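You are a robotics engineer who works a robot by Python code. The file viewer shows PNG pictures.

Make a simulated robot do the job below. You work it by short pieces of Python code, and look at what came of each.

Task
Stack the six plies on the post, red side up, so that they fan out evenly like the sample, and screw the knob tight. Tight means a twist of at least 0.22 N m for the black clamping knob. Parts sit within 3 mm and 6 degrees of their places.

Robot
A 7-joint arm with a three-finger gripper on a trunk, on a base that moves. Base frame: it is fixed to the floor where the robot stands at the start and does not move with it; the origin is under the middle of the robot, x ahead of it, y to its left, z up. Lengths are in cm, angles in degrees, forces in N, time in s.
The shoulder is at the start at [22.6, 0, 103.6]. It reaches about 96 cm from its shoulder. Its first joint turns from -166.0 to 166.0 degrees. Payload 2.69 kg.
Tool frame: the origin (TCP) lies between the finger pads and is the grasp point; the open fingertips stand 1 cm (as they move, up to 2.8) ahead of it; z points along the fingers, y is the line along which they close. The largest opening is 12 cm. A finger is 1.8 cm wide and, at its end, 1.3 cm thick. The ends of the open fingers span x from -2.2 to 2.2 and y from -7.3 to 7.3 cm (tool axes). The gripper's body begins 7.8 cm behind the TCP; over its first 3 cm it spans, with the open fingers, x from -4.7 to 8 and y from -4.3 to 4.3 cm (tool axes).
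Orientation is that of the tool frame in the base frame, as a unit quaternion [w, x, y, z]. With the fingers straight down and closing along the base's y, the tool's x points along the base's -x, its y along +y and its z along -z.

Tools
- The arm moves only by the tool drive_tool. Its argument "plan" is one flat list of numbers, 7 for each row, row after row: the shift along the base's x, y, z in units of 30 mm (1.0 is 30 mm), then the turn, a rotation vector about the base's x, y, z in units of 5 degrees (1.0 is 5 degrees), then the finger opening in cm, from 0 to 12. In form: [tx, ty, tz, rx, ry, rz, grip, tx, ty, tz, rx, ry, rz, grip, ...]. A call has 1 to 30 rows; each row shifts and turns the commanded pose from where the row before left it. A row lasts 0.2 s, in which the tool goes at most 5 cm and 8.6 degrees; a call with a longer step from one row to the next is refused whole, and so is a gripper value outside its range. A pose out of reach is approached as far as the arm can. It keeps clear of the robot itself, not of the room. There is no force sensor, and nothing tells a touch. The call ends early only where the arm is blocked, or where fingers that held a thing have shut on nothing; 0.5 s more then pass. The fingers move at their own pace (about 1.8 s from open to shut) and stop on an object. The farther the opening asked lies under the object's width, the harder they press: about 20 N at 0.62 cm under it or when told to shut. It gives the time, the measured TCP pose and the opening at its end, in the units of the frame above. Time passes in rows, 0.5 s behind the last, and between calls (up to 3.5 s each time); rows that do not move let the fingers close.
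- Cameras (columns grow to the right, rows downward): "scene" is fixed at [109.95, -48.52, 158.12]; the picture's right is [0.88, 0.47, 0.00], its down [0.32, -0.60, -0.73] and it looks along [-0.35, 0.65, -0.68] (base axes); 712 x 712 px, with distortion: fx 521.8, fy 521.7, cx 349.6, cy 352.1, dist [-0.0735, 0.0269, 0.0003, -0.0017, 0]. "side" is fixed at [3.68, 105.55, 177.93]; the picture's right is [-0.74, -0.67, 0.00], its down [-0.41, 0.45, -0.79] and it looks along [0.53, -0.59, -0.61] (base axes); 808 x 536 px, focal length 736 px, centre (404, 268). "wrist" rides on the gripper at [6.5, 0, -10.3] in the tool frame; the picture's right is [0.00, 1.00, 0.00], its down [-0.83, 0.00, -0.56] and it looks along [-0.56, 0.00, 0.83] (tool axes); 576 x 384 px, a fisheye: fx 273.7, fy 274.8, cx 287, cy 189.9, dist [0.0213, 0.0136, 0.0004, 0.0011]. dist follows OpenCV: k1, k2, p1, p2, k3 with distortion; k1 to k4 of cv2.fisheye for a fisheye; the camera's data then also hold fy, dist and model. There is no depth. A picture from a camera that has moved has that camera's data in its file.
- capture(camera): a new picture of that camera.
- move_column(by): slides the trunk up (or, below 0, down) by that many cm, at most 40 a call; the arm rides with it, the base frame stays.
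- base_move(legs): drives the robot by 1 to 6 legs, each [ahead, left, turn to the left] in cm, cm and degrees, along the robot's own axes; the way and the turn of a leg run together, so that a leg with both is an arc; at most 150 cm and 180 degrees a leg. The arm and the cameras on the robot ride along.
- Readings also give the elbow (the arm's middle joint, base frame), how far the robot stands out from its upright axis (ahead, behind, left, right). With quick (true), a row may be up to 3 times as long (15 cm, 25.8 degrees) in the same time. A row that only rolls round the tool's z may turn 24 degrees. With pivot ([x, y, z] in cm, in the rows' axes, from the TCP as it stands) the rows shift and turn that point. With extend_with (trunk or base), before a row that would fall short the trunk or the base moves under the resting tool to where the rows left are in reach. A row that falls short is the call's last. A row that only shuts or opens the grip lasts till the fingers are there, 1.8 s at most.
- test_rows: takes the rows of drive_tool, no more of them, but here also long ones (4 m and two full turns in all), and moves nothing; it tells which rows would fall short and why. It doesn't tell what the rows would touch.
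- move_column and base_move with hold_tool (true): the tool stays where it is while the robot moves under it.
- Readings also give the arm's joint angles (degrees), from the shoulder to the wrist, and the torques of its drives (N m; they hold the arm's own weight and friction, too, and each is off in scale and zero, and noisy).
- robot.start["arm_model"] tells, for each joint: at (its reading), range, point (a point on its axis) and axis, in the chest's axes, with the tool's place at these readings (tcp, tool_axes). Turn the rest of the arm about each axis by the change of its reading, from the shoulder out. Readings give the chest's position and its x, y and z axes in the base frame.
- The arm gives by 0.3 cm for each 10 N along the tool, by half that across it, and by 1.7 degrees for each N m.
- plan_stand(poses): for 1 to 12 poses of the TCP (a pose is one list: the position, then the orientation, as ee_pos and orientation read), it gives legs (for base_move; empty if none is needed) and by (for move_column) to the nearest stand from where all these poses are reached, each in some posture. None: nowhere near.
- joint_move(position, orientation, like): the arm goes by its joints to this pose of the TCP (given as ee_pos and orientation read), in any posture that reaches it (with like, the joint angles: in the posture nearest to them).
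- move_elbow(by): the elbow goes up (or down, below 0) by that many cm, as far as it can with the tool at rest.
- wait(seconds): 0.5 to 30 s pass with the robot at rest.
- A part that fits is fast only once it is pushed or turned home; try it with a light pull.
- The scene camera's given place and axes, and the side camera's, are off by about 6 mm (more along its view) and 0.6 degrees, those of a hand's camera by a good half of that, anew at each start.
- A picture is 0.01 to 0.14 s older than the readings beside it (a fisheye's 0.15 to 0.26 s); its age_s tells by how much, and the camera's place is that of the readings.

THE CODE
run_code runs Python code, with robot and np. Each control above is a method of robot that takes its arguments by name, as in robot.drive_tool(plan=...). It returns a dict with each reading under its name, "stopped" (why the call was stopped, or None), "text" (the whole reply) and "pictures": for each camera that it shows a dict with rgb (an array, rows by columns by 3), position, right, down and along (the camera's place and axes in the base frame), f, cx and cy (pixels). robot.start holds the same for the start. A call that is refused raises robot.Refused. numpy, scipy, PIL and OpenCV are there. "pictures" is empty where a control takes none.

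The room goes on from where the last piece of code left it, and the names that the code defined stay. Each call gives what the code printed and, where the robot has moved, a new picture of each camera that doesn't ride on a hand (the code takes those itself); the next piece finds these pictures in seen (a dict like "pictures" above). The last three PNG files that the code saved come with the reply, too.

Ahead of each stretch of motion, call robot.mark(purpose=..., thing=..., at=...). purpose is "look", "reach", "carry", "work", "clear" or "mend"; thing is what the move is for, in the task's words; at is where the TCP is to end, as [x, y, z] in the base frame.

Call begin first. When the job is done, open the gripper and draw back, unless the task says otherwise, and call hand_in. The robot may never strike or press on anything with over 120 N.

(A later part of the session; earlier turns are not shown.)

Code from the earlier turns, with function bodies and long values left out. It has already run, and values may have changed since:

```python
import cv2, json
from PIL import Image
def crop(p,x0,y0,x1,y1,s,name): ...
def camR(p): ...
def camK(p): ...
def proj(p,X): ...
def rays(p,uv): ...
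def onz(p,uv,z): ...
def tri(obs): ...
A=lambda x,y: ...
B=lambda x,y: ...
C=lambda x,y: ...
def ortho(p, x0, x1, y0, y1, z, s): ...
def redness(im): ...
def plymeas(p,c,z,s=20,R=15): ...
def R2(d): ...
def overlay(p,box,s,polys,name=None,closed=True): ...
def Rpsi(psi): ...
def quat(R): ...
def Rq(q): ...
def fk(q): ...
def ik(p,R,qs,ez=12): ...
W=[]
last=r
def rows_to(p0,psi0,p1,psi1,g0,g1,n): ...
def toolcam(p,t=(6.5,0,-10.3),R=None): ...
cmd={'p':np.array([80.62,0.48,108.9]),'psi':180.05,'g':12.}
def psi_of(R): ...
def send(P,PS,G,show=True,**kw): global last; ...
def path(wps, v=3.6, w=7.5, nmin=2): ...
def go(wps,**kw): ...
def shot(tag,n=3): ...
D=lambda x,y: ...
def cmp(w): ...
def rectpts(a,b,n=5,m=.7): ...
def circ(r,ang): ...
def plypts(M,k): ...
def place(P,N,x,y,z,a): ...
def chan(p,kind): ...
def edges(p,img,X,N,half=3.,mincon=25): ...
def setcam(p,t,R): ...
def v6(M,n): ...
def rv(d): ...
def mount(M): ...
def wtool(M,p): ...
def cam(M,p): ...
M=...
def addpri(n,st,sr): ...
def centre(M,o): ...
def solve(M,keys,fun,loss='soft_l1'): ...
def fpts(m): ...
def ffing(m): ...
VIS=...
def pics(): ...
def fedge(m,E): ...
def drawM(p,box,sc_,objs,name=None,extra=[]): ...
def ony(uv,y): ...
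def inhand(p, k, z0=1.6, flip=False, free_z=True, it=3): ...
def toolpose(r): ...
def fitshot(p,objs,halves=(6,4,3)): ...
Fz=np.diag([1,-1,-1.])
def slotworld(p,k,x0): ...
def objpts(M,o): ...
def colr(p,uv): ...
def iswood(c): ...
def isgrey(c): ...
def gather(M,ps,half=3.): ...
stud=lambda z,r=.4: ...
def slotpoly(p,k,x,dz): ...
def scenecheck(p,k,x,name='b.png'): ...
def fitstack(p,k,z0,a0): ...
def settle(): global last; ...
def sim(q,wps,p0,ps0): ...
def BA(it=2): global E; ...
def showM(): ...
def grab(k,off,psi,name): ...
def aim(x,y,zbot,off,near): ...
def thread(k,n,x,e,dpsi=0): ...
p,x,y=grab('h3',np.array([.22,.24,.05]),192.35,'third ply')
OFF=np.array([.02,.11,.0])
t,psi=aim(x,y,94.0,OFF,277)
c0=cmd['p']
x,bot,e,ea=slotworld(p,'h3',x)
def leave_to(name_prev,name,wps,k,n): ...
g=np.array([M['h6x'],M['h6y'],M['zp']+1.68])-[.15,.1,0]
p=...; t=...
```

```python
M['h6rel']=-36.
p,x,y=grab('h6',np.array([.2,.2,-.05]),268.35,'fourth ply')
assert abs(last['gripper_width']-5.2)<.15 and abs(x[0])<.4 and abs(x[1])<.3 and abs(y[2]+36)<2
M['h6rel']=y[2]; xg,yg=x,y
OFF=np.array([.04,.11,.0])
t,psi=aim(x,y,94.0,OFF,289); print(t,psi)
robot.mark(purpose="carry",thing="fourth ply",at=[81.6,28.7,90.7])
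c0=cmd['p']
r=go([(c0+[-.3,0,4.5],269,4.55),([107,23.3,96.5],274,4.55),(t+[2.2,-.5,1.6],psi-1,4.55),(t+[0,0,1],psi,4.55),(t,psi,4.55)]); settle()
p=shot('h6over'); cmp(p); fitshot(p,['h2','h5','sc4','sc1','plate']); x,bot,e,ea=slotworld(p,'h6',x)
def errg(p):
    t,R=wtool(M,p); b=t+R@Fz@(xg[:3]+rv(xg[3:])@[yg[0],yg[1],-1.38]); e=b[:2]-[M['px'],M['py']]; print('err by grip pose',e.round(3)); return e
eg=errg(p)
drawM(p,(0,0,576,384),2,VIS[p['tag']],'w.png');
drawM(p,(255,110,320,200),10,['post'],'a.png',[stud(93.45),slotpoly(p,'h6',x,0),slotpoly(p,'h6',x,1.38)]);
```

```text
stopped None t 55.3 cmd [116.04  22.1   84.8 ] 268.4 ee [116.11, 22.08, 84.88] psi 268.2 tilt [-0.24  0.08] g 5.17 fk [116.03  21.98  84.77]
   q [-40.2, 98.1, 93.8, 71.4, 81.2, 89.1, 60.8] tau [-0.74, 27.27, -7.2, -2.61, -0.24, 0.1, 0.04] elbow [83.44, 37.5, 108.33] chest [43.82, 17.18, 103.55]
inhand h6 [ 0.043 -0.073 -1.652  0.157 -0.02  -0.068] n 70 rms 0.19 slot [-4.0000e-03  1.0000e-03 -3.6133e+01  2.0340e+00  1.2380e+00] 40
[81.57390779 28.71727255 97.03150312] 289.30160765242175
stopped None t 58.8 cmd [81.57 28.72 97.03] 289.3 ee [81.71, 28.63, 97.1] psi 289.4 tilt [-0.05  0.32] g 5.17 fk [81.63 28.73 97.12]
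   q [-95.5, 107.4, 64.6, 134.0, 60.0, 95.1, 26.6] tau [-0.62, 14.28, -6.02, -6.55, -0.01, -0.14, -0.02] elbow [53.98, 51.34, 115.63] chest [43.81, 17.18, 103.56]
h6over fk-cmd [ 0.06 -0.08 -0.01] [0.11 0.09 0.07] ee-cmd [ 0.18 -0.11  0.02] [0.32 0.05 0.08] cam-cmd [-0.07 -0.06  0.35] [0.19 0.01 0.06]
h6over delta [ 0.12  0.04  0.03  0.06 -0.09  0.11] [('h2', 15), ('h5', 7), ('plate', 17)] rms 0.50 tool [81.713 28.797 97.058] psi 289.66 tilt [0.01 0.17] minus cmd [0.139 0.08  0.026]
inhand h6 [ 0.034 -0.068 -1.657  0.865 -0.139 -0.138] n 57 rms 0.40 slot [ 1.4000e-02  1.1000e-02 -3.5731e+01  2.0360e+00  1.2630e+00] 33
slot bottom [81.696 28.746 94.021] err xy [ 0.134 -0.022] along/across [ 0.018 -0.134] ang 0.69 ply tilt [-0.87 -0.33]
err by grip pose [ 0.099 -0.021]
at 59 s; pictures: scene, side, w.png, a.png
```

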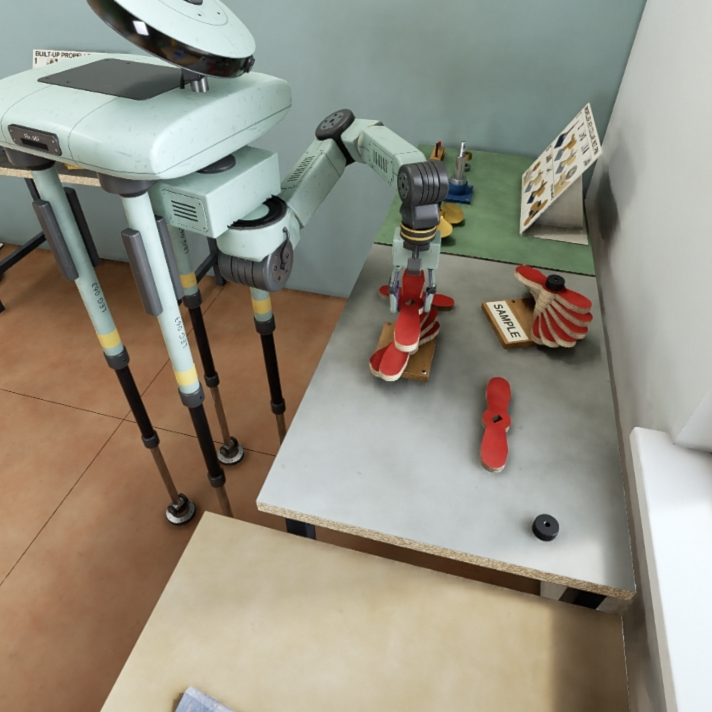

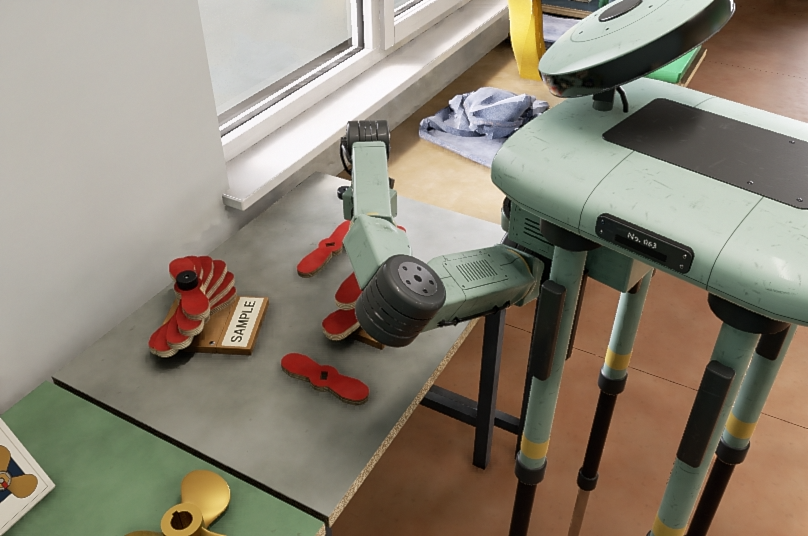

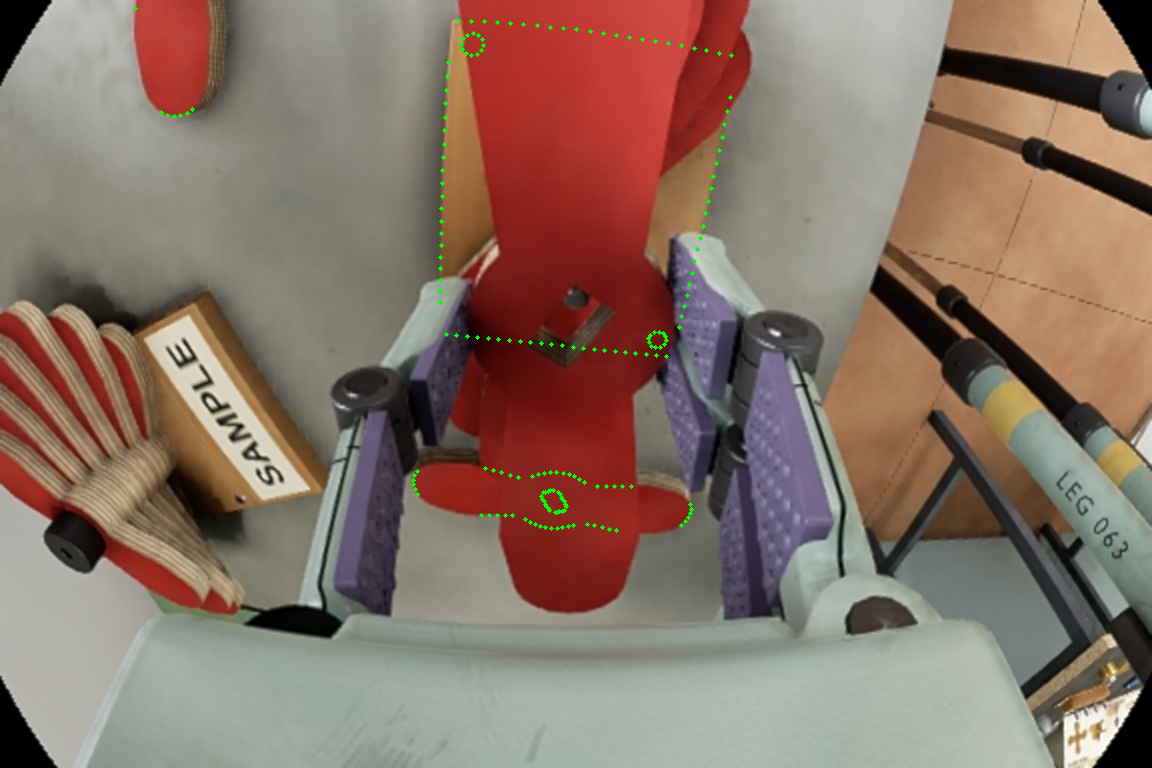

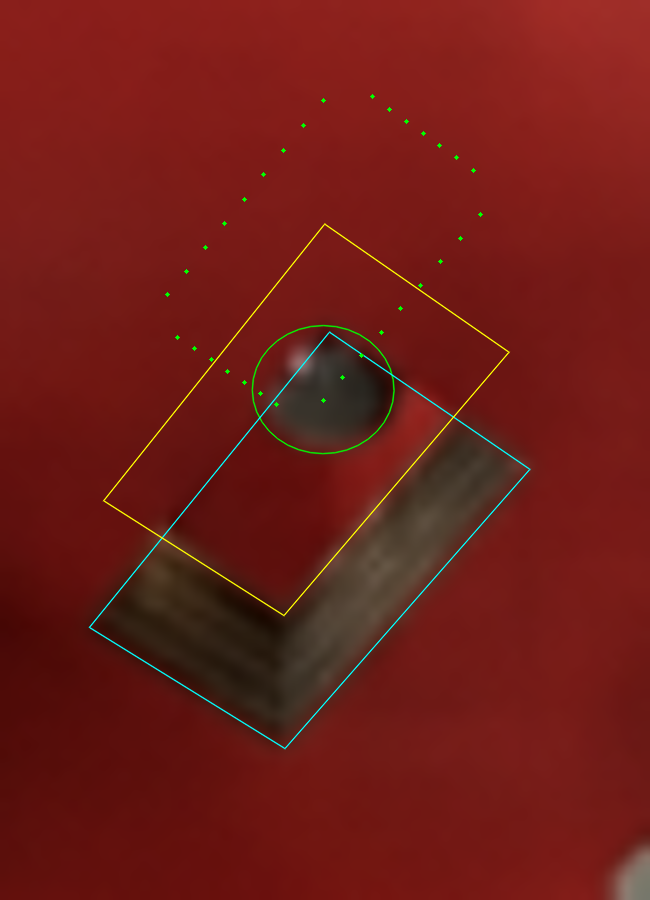

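```python
def onstud(k,x,e,dpsi,objs):
    xy=cmd['p'][:2]-e; psi=cmd['psi']+dpsi; zs=M['pz']+1.39-x[2]
    send([np.r_[xy,z] for z in (cmd['p'][2]-.4,zs+1.2,zs+.6,zs+.35)],[psi]*4,[4.55]*4); settle()
    p=shot(k+'on'); fitshot(p,objs); x,bot,e,ea=slotworld(p,k,x); eg=errg(p)
    drawM(p,(255,125,320,200),11,['post'],'a.png',[stud(93.45),slotpoly(p,k,x,0),slotpoly(p,k,x,1.38)]); return x,e,eg,ea
def thread2(n,x,e,dpsi=0):
    xy=cmd['p'][:2]-e; psi=cmd['psi']+dpsi; h=1.39-x[2]; zs=M['pz']+h; zf=M['qz']+1.39*n+h-.06
    r=send([np.r_[xy,z] for z in (zs+.15,zs-.15,zs-.6)],[psi]*3,[4.55]*3)
    lag=toolpose(r)[0][2]-cmd['p'][2]; print('lag',lag)
    if lag>.22: return False
    r=go([(np.r_[xy,zf],psi,4.55)],v=1.4); return True
x,e,eg,ea=onstud('h6',x,np.array([.12,-.02]),-.3,['h2','h5','plate'])
```

```text
stopped None t 60.4 cmd [81.45 28.74 94.86] 289.0 ee [81.6, 28.7, 94.8] psi 288.8 tilt [-0.03  0.16] g 5.17 fk [81.46 28.66 94.83]
   q [-95.6, 105.9, 67.5, 136.2, 62.9, 93.4, 26.5] tau [-1.06, 14.27, -6.22, -6.18, -0.09, -0.1, 0.0] elbow [53.76, 51.63, 114.68] chest [43.83, 17.18, 103.55]
h6on delta [ 0.11  0.02  0.01  0.01 -0.08  0.05] [('h2', 16), ('h5', 7), ('plate', 12)] rms 0.84 tool [81.51  28.84  94.838] psi 289.16 tilt [0.01 0.12] minus cmd [ 0.056  0.103 -0.026]
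inhand h6 [ 0.043 -0.065 -1.659  0.68  -0.082 -0.108] n 62 rms 0.31 slot [ 3.0000e-03  1.0000e-03 -3.5955e+01  2.0320e+00  1.2350e+00] 40
slot bottom [81.481 28.786 91.8  ] err xy [-0.081  0.018] along/across [-0.006  0.083] ang 0.00 ply tilt [-0.68 -0.27]
err by grip pose [-0.103  0.019]
at 61 s; pictures: scene, side, a.png
```

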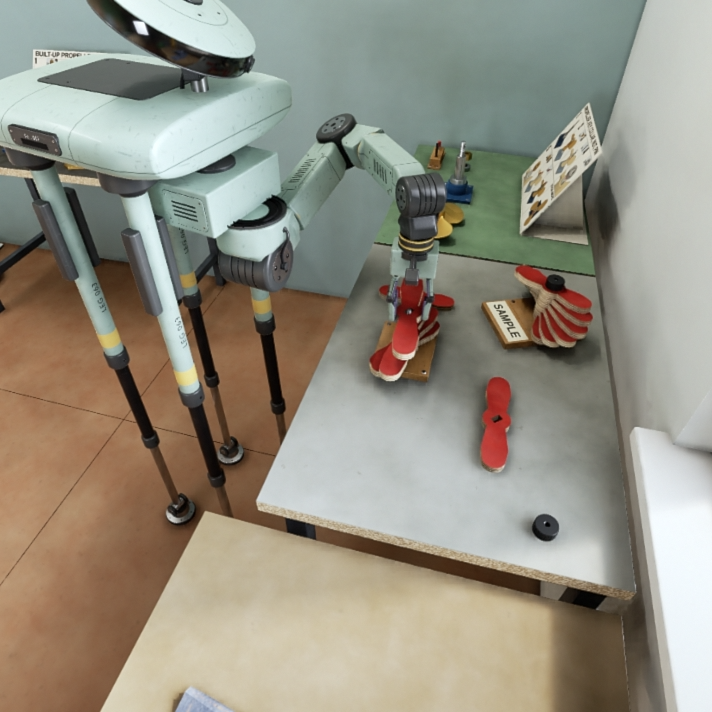

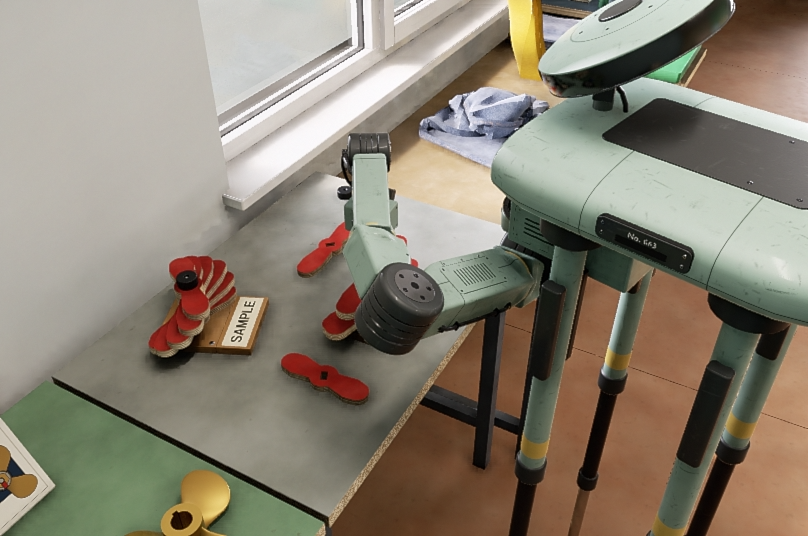

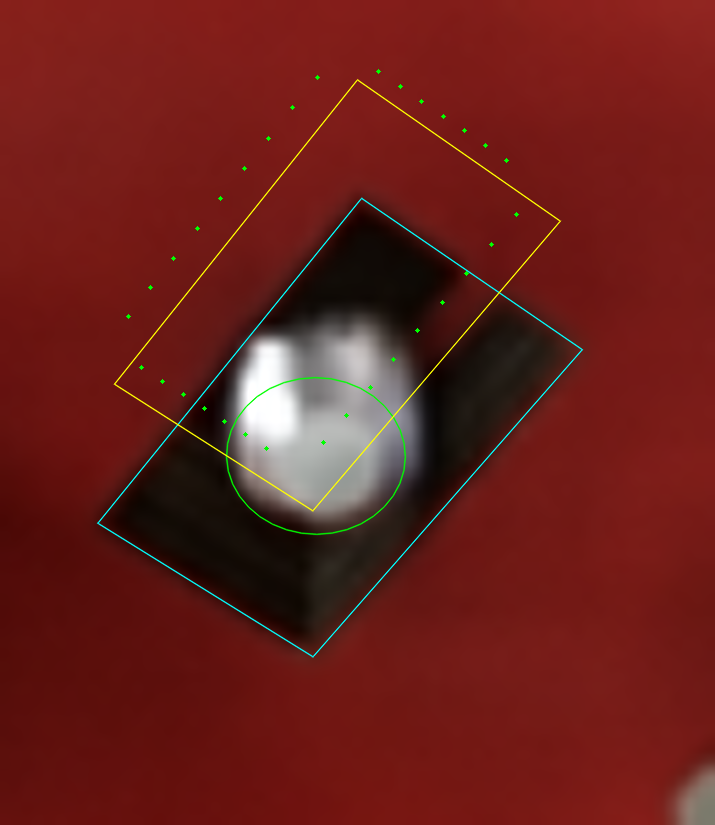

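```python
def bright(p,box,s,polys,name,gam=.45):
    c=cam(M,p); c['rgb']=(255*np.clip(p['rgb']/140.,0,1)**gam).astype(np.uint8)
    a=overlay(c,box,s,polys); b=overlay(c,box,s,[]); Image.fromarray(np.hstack([a,b])).save(name)
def postpoly(z=None): 
    P=np.array([[1,1],[-1,1],[-1,-1],[1,-1]])*[1,.6]; return place(P,P,M['px'],M['py'],M['pz'] if z is None else z,M['pang'])[0]
p=W[-1]; bright(p,(258,132,314,190),14,[stud(93.45,.25),stud(93.2),postpoly(),slotpoly(p,'h6',x,1.38)],'a.png')
p1=[w for w in W if w['tag']=='h1on3'][0]; bright(p1,(258,132,314,190),14,[stud(93.45,.25),stud(93.2),postpoly()],'b.png')
p1=[w for w in W if w['tag']=='h4down'][0]; bright(p1,(258,205,314,298),10,[stud(93.45,.25),stud(93.2),postpoly()],'c.png',1)
```

```text
at 61 s; pictures: a.png, b.png, c.png
```

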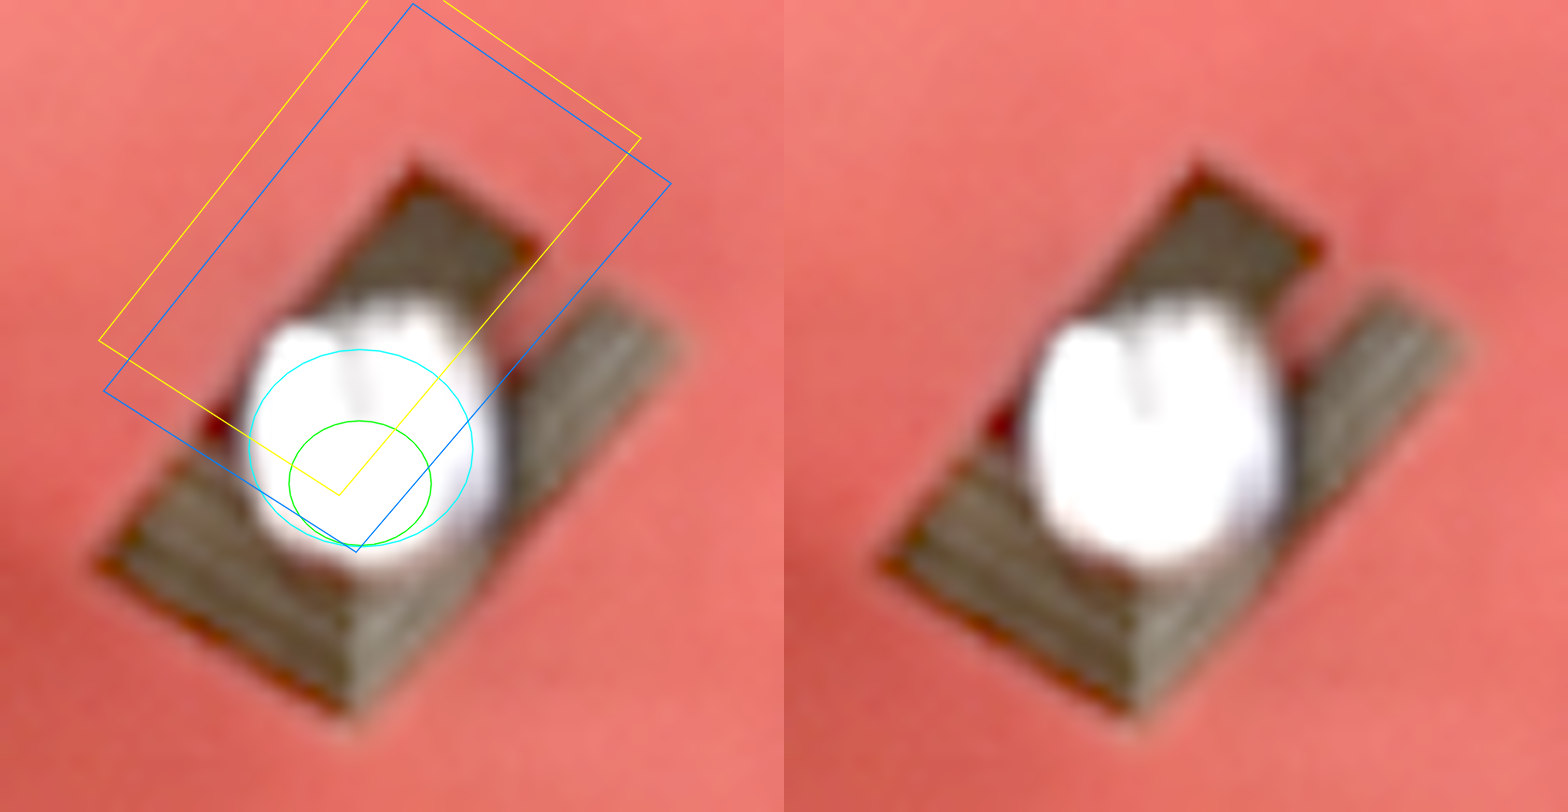

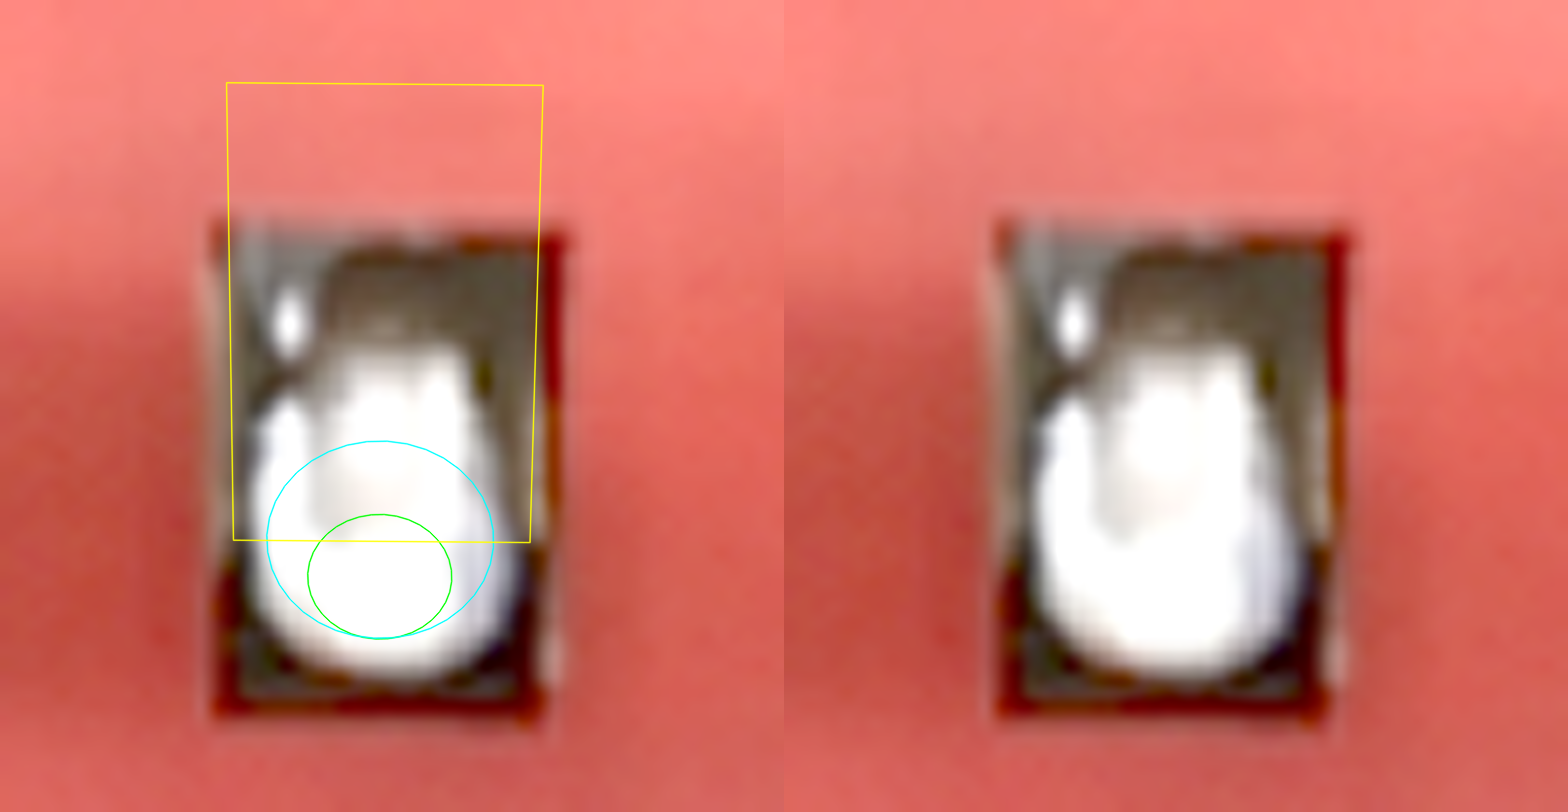

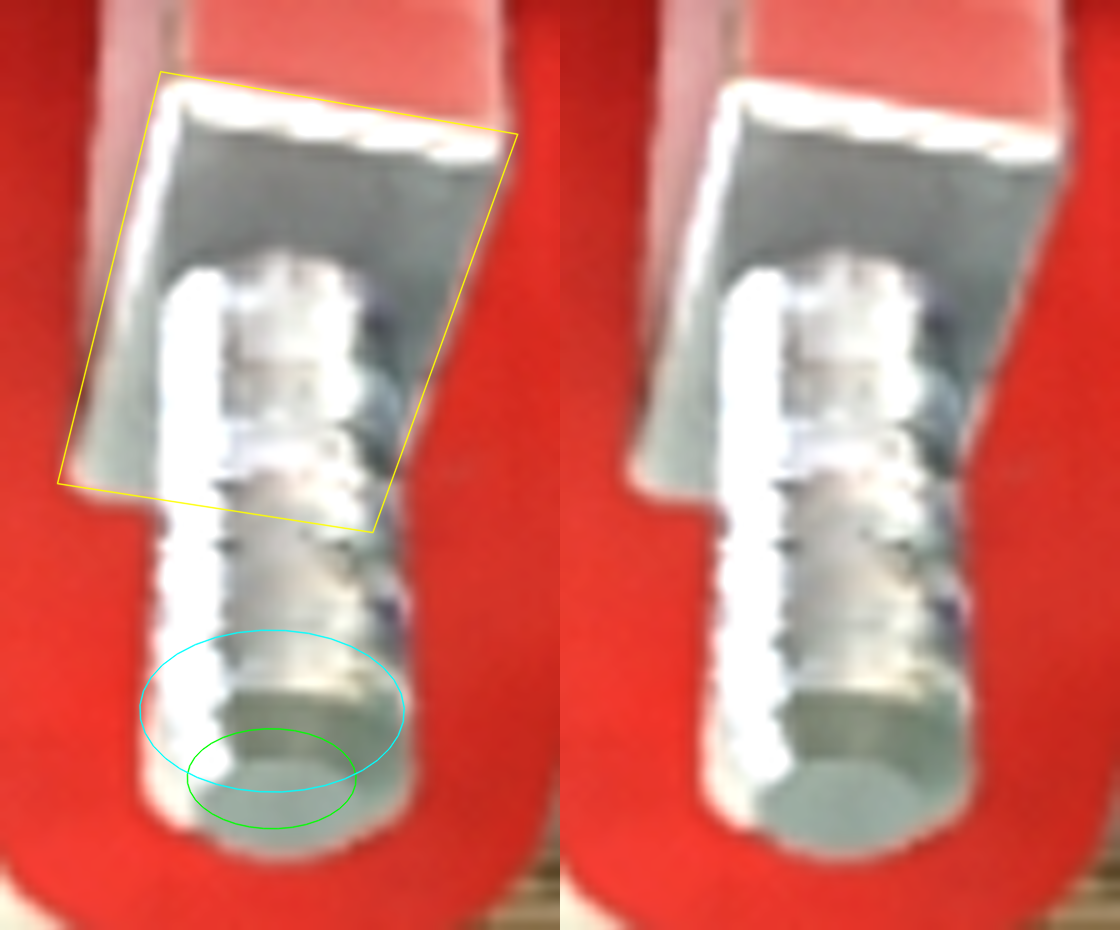

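```python
ok=thread2(3,x,np.array([-.085,.045]))
print(ok)
if ok:
    g=np.array([M['h5x'],M['h5y'],M['zp']+1.68])-[.2,.2,0]
    if leave_to("fourth ply","fifth ply",[([92,24.5,97.6],287,7.6),(g+[0,0,5],M['h5a']+180,7.6)],'h6',3):
        settle(); p=shot('h5hover'); t,R=fitshot(p,['h5','plate','h2'])
        drawM(p,(0,0,576,384),2,VIS[p['tag']],'w.png');
```

```text
stopped None t 61.9 cmd [81.54 28.69 93.92] 289.0 ee [81.58, 28.71, 93.97] psi 288.8 tilt [-0.03  0.16] g 5.17 fk [81.53 28.64 93.98]
   q [-95.4, 105.5, 68.8, 136.8, 64.2, 92.7, 26.1] tau [-1.09, 14.13, -6.26, -5.8, -0.03, -0.21, 0.0] elbow [54.19, 51.58, 114.5] chest [43.82, 17.18, 103.55]
lag 0.0604372583891859
stopped None t 63.1 cmd [81.54 28.69 90.63] 289.0 ee [81.6, 28.74, 90.94] psi 288.8 tilt [-0.09  0.07] g 5.17 fk [81.53 28.63 90.83]
   q [-95.2, 103.7, 73.7, 138.9, 68.9, 90.2, 25.3] tau [-0.43, 13.87, -5.21, -4.85, -0.08, -0.18, 0.03] elbow [54.4, 52.24, 113.15] chest [43.8, 17.17, 103.57]
True
stopped None t 64.6 cmd [81.54 28.69 97.3 ] 289.0 ee [81.52, 28.6, 97.28] psi 288.8 tilt [0.07 0.09] g 7.57 fk [81.44 28.58 97.29]
   q [-95.5, 107.1, 64.0, 134.2, 59.7, 95.5, 26.9] tau [-0.28, 14.94, -5.77, -7.05, -0.18, -0.02, 0.05] elbow [53.67, 51.25, 115.57] chest [43.81, 17.18, 103.55]
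h6left delta [ 0.18  0.07 -0.54  0.11 -0.08  0.12] [('sc4', 12), ('plate', 30), ('post', 28)] rms 0.84 tool [81.587 28.771 96.345] psi 289.15 tilt [0.1  0.16] minus cmd [ 0.048  0.078 -0.955]
sh6 [np.float64(81.557), np.float64(28.779), np.float64(89.074), np.float64(109.022)] 37 rms 1.45
stopped None t 67.0 cmd [104.48  18.91  89.81] 284.0 ee [104.68, 18.94, 89.94] psi 284.0 tilt [-0.14 -0.18] g 7.57 fk [104.43  18.92  89.95]
   q [-53.1, 104.0, 87.4, 99.9, 75.6, 90.2, 28.8] tau [-1.16, 22.02, -8.02, -3.63, -0.21, 0.0, 0.05] elbow [77.67, 42.73, 112.45] chest [43.74, 17.3, 103.69]
h5hover delta [ 0.18 -0.02 -0.05  0.01 -0.04  0.03] [('h5', 70)] rms 0.42 tool [104.618  19.137  89.875] psi 284.29 tilt [-0.02 -0.02] minus cmd [0.137 0.227 0.061]
at 67 s; pictures: scene, side, a.png, w.png
```

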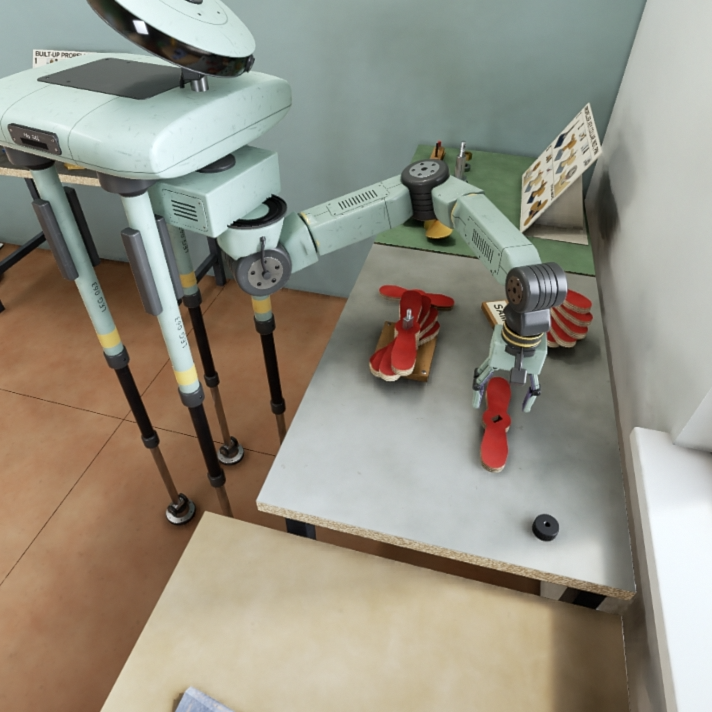

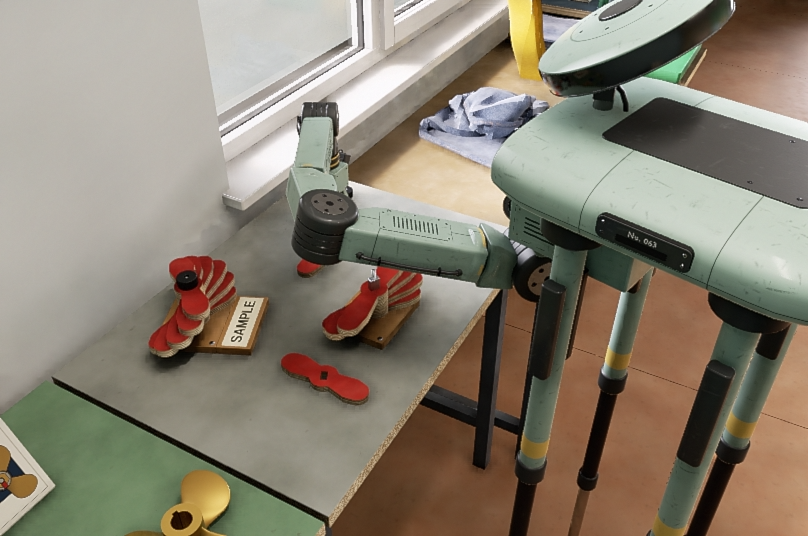

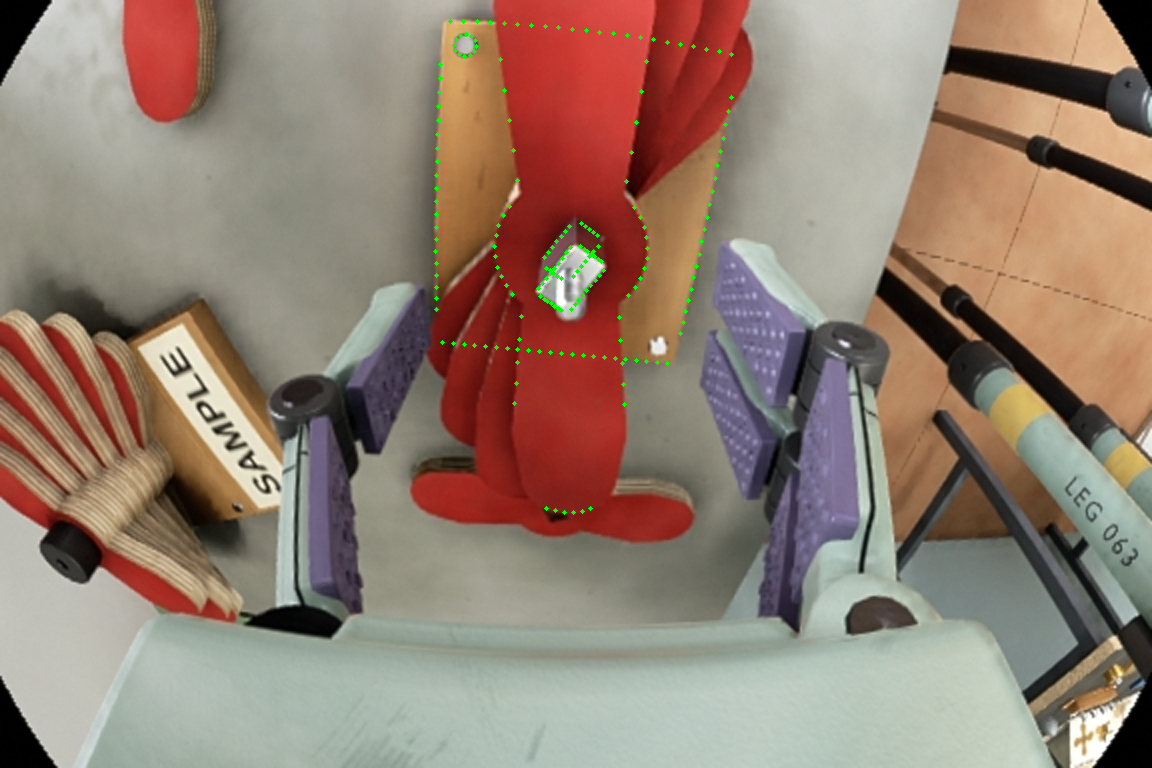

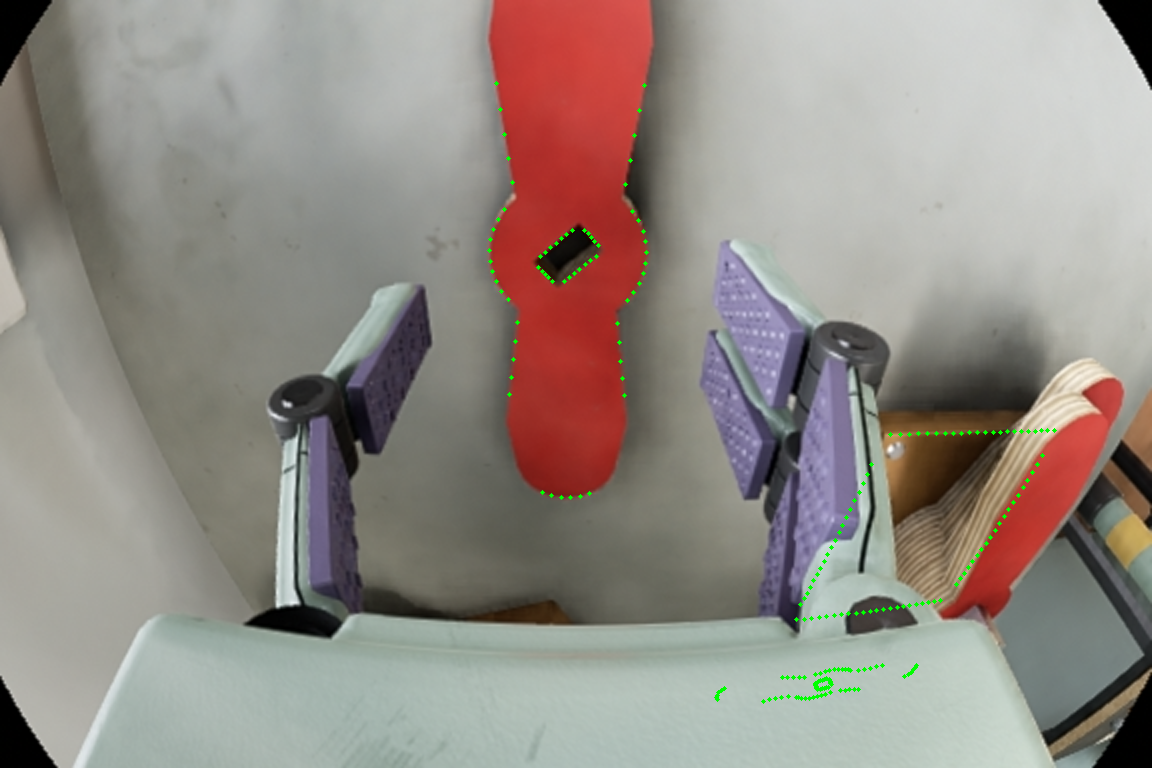

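```python
M['h5rel']=-48.
p,x,y=grab('h5',np.array([.13,.22,.04]),283.8,'fifth ply')
assert abs(last['gripper_width']-5.2)<.15 and abs(x[0])<.4 and abs(x[1])<.3 and abs(y[2]+48)<2
M['h5rel']=y[2]; xg,yg=x,y
OFF=np.array([.06,.13,.0])
t,psi=aim(x,y,94.05,OFF,301); print(t,psi)
robot.mark(purpose="carry",thing="fifth ply",at=[81.6,28.7,92.1])
c0=cmd['p']; psi-=.2
r=go([(c0+[-.2,0,4.5],284.5,4.55),([99,21.3,96.3],289,4.55),(t+[2.,-.8,1.6],psi-1,4.55),(t+[0,0,1],psi,4.55),(t,psi,4.55)]); settle()
p=shot('h5over'); cmp(p); fitshot(p,['h2','sc4','sc1','plate']); x,bot,e,ea=slotworld(p,'h5',x)
eg=errg(p)
drawM(p,(0,0,576,384),2,VIS[p['tag']]+['sh1'],'w.png');
drawM(p,(255,110,320,200),10,['post'],'a.png',[stud(93.45),slotpoly(p,'h5',x,0),slotpoly(p,'h5',x,1.38)]);
```

```text
stopped None t 69.3 cmd [104.55  18.89  84.71] 283.8 ee [104.61, 18.84, 84.65] psi 283.5 tilt [ 0.09 -0.07] g 5.16 fk [104.47  18.86  84.81]
   q [-52.9, 100.5, 91.8, 101.6, 80.1, 86.2, 28.2] tau [-0.84, 21.45, -7.29, -2.56, -0.17, -0.04, 0.01] elbow [77.91, 43.19, 110.17] chest [43.72, 17.3, 103.69]
inhand h5 [-0.082 -0.072 -1.574 -0.018 -0.051  0.229] n 70 rms 0.21 slot [-3.0000e-03  1.0000e-03 -4.8002e+01  2.0380e+00  1.2290e+00] 40
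[81.60642484 28.60153018 97.00375198] 300.8727067513259
stopped None t 72.2 cmd [81.61 28.6  97.  ] 300.7 ee [81.57, 28.55, 97.17] psi 300.8 tilt [-0.24  0.27] g 5.16 fk [81.43 28.59 97.14]
   q [-94.6, 106.0, 64.1, 134.4, 60.5, 96.4, 14.1] tau [-1.0, 14.1, -6.01, -6.61, -0.04, -0.15, 0.04] elbow [54.18, 51.5, 115.12] chest [43.74, 17.3, 103.69]
h5over fk-cmd [-0.14  0.01  0.09] [0.22 0.08 0.05] ee-cmd [-0.02 -0.05  0.13] [0.21 0.14 0.15] cam-cmd [ 0.04 -0.    0.34] [ 0.03 -0.01  0.12]
h5over delta [ 0.13 -0.13 -0.   -0.   -0.14  0.17] [('h2', 39), ('plate', 7)] rms 3.53 tool [81.561 28.596 97.094] psi 301.07 tilt [0.06 0.22] minus cmd [-0.046 -0.006  0.09 ]
inhand h5 [-0.1   -0.066 -1.592  0.586 -0.039  0.091] n 58 rms 0.48 slot [ 1.3000e-02  1.0000e-02 -4.7517e+01  2.0370e+00  1.2580e+00] 31
slot bottom [81.483 28.659 94.122] err xy [-0.08  -0.109] along/across [-0.127  0.045] ang 0.55 ply tilt [-0.58 -0.49]
err by grip pose [-0.103 -0.125]
at 73 s; pictures: scene, side, w.png, a.png
```

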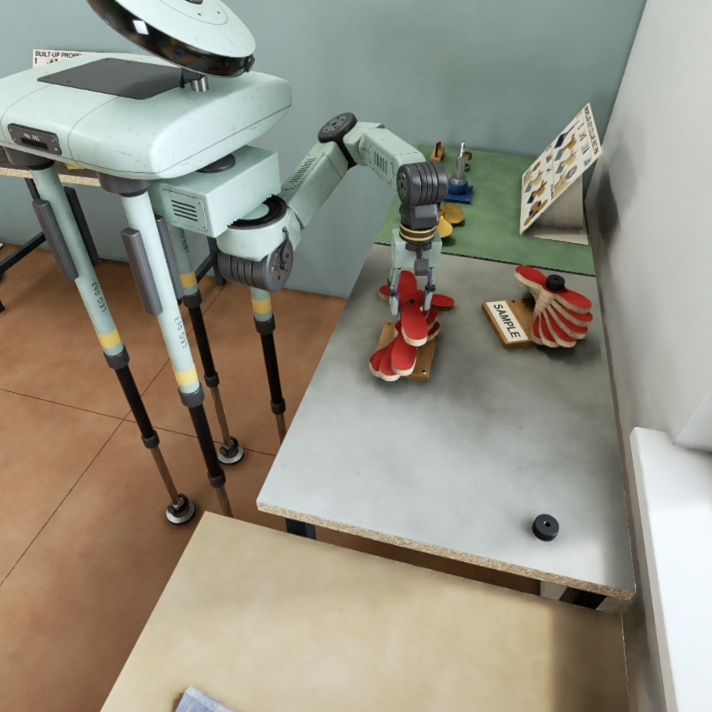

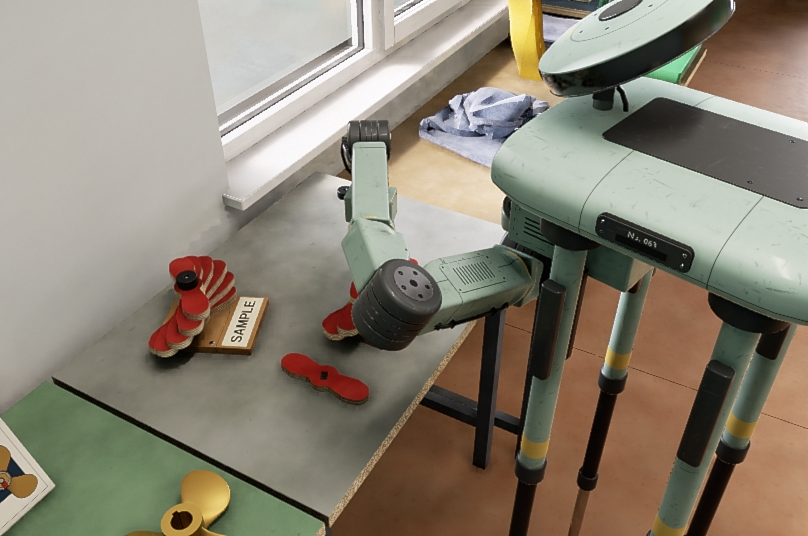

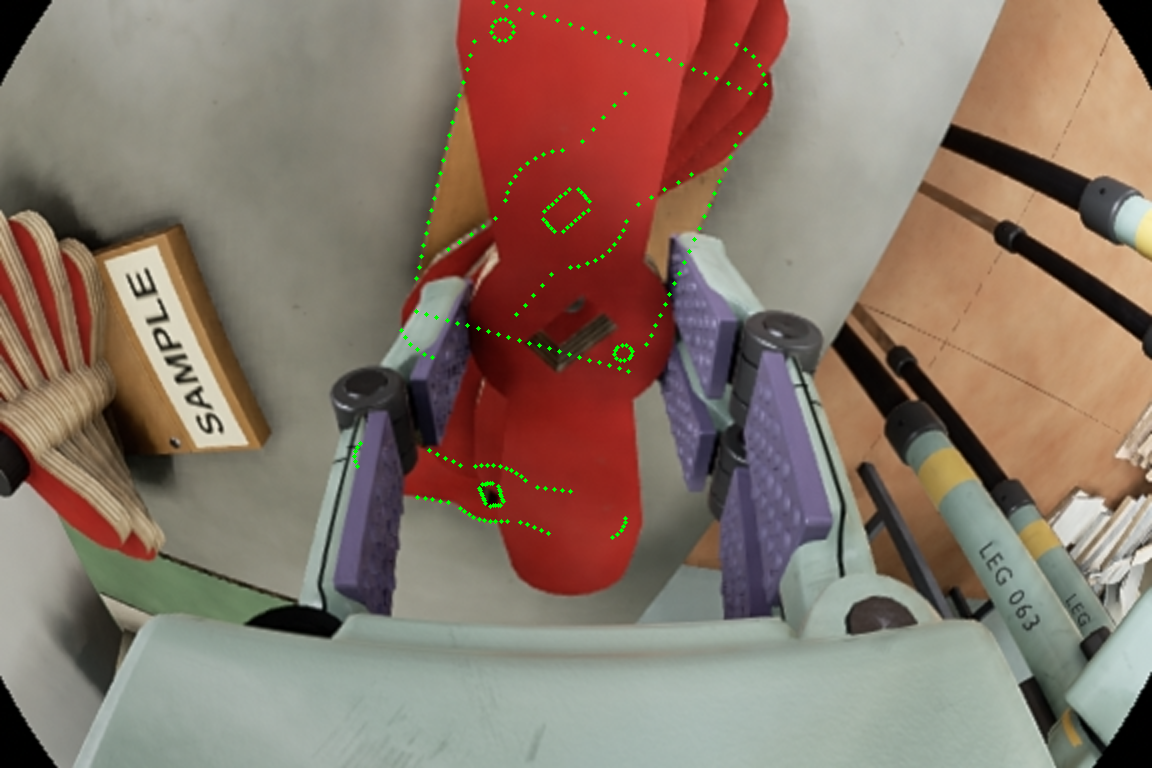

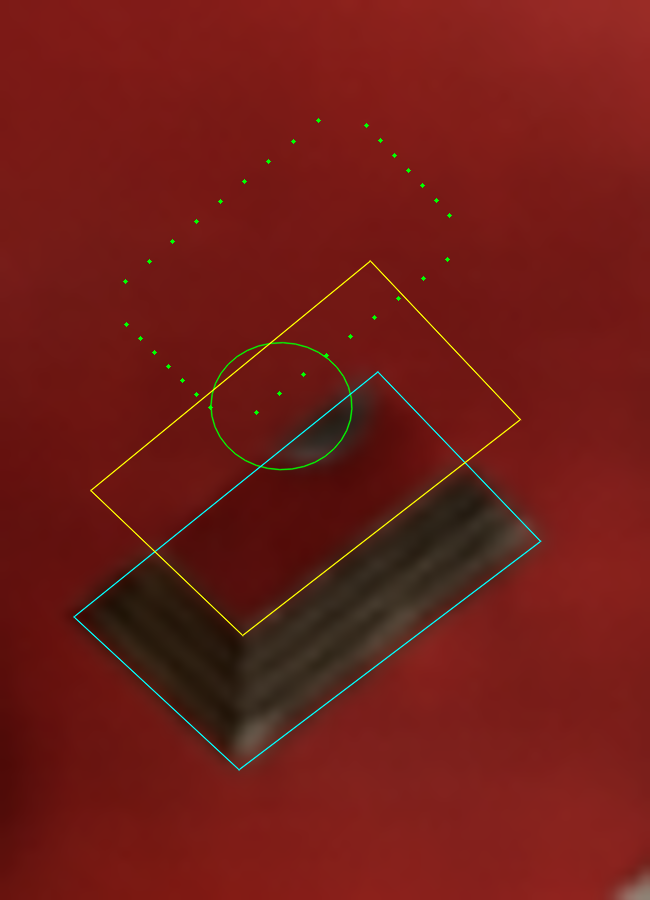

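```python
byt=lambda t:[w for w in W if w['tag']==t][-1]
def planar_matches(ref,p,pts,z,R=1.3,s=20,mincc=.8):
    cr,cp=cam(M,ref),cam(M,p); out=[]
    for X in pts:
        a=cv2.cvtColor(ortho(cr,X[0]-R,X[0]+R,X[1]-R,X[1]+R,z,s),cv2.COLOR_RGB2GRAY).astype(np.float32); m=.6
        b=cv2.cvtColor(ortho(cp,X[0]-R-m,X[0]+R+m,X[1]-R-m,X[1]+R+m,z,s),cv2.COLOR_RGB2GRAY).astype(np.float32)
        cc=cv2.matchTemplate(b,a,cv2.TM_CCOEFF_NORMED); j,i=np.unravel_index(cc.argmax(),cc.shape)
        if cc[j,i]<mincc or not(0<i<cc.shape[1]-1 and 0<j<cc.shape[0]-1): continue
        q=lambda l,c,r:.5*(l-r)/(l-2*c+r)
        dx=(i+q(*cc[j,i-1:i+2]))/s-m; dy=-((j+q(*cc[j-1:j+2,i]))/s-m)
        out.append((np.r_[X[:2],z],proj(cp,[X[0]+dx,X[1]+dy,z])[0]))
    return out
ref=byt('h6left')
LAB=onz(cam(M,ref),[D(*u) for u in[(175,355),(195,385),(210,410),(228,440),(245,465),(262,485),(190,318),(150,342),(238,508),(200,305),(262,505)]],M['qz'])
def fitshot2(p,objs,extra=[],prior=None):
    addpri(p['tag'],.1,.12); keys=[p['tag']+'_%d'%i for i in range(6)]; VIS[p['tag']]=objs
    for h in (4,3,3):
        C=planar_matches(ref,p,LAB,M['qz'])+extra; E=gather(M,[p],h)
        X=np.array([c[0] for c in C]).reshape(-1,3);U=np.array([c[1] for c in C]).reshape(-1,2)
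        f=lambda m:np.r_[fedge(m,E)*.6 if E else [],(proj(cam(m,p),X)-U).ravel()/.3]
        solve(M,keys,f)
    t,R=wtool(M,p); print(p['tag'],'delta',v6(M,p['tag']).round(2),len(C),[(e[1],len(e[2])) for e in E],'rms %.2f'%np.sqrt(np.mean(f(M)**2)),'tool',t.round(3),'psi %.2f'%psi_of(R),'tilt',np.degrees(R[:2,2]).round(2),'minus cmd',(t-p['cmd']['p']).round(3))
fitshot2(byt('h6on'),['plate','h5'])
p=W[-1]; fitshot2(p,['plate']); x,bot,e,ea=slotworld(p,'h5',x); eg=errg(p)
drawM(p,(255,110,320,200),10,['post'],'a.png',[stud(93.45),slotpoly(p,'h5',x,0),slotpoly(p,'h5',x,1.38)]);
```

```text
h6on delta [ 0.14  0.04  0.03 -0.   -0.04 -0.03] 11 [('plate', 13), ('h5', 7)] rms 0.26 tool [81.534 28.866 94.857] psi 289.08 tilt [-0.03  0.11] minus cmd [ 0.08   0.128 -0.008]
h5over delta [ 0.14  0.   -0.05 -0.02 -0.04 -0.04] 11 [('plate', 6)] rms 0.21 tool [81.567 28.726 97.043] psi 300.87 tilt [-0.04  0.2 ] minus cmd [-0.039  0.125  0.039]
inhand h5 [-0.1   -0.066 -1.592  0.586 -0.039  0.091] n 58 rms 0.48 slot [ 1.3000e-02  1.0000e-02 -4.7517e+01  2.0370e+00  1.2580e+00] 31
slot bottom [81.485 28.789 94.071] err xy [-0.078  0.021] along/across [-0.002  0.081] ang 0.34 ply tilt [-0.49 -0.46]
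err by grip pose [-0.101  0.005]
at 73 s; pictures: a.png
```

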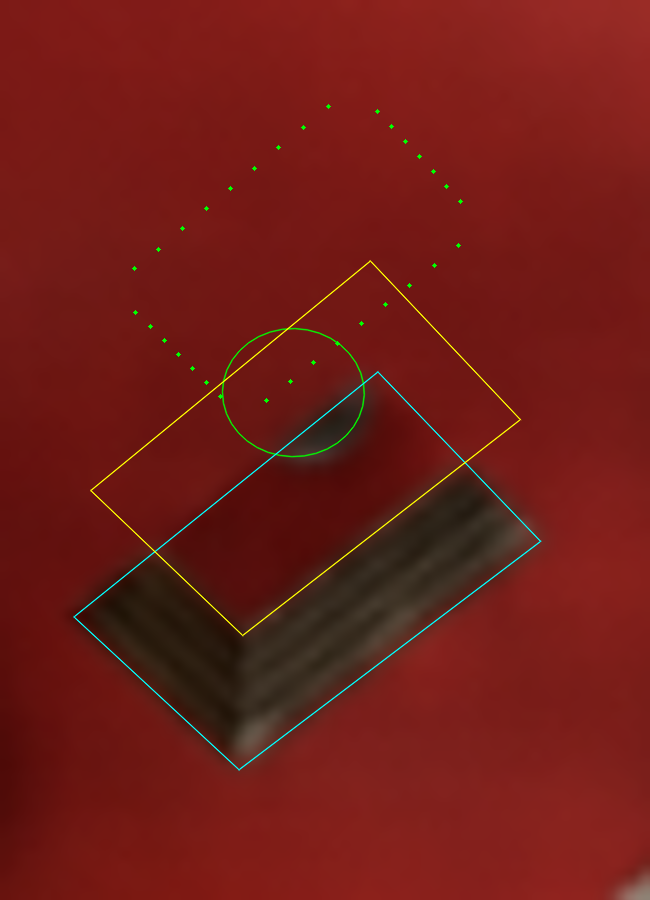

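```python
def onstud(k,x,e,dpsi,objs):
    xy=cmd['p'][:2]-e; psi=cmd['psi']+dpsi; zs=M['pz']+1.39-x[2]
    send([np.r_[xy,z] for z in (cmd['p'][2]-.4,zs+1.2,zs+.6,zs+.35)],[psi]*4,[4.55]*4); settle()
    p=shot(k+'on'); fitshot2(p,objs); x,bot,e,ea=slotworld(p,k,x); eg=errg(p)
    drawM(p,(255,125,320,200),11,['post'],'a.png',[stud(93.45),slotpoly(p,k,x,0),slotpoly(p,k,x,1.38)])
    bright(p,(258,132,314,190),14,[stud(93.45,.25),stud(93.2),postpoly(),slotpoly(p,k,x,1.38)],'b.png'); return x,e,eg,ea
x,e,eg,ea=onstud('h5',x,np.array([-.04,0]),0,['plate'])
```

```text
stopped None t 73.9 cmd [81.65 28.6  94.8 ] 300.7 ee [81.69, 28.64, 94.82] psi 300.8 tilt [-0.14  0.21] g 5.16 fk [81.59 28.67 94.84]
   q [-94.5, 104.6, 67.4, 136.1, 63.8, 94.6, 13.7] tau [-1.2, 14.56, -6.14, -5.95, -0.04, -0.14, -0.02] elbow [54.17, 52.02, 114.08] chest [43.74, 17.3, 103.69]
h5on delta [ 0.22 -0.02 -0.05 -0.07 -0.05 -0.04] 11 [('plate', 6)] rms 0.37 tool [81.721 28.796 94.789] psi 300.89 tilt [-0.07  0.13] minus cmd [ 0.075  0.194 -0.011]
inhand h5 [-0.085 -0.066 -1.589  0.448 -0.006  0.128] n 66 rms 0.39 slot [ 2.0000e-03  1.0000e-03 -4.8206e+01  2.0360e+00  1.2320e+00] 40
slot bottom [81.629 28.846 91.82 ] err xy [0.066 0.078] along/across [ 0.094 -0.041] ang -0.29 ply tilt [-0.32 -0.36]
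err by grip pose [0.051 0.071]
at 74 s; pictures: scene, side, a.png, b.png
```

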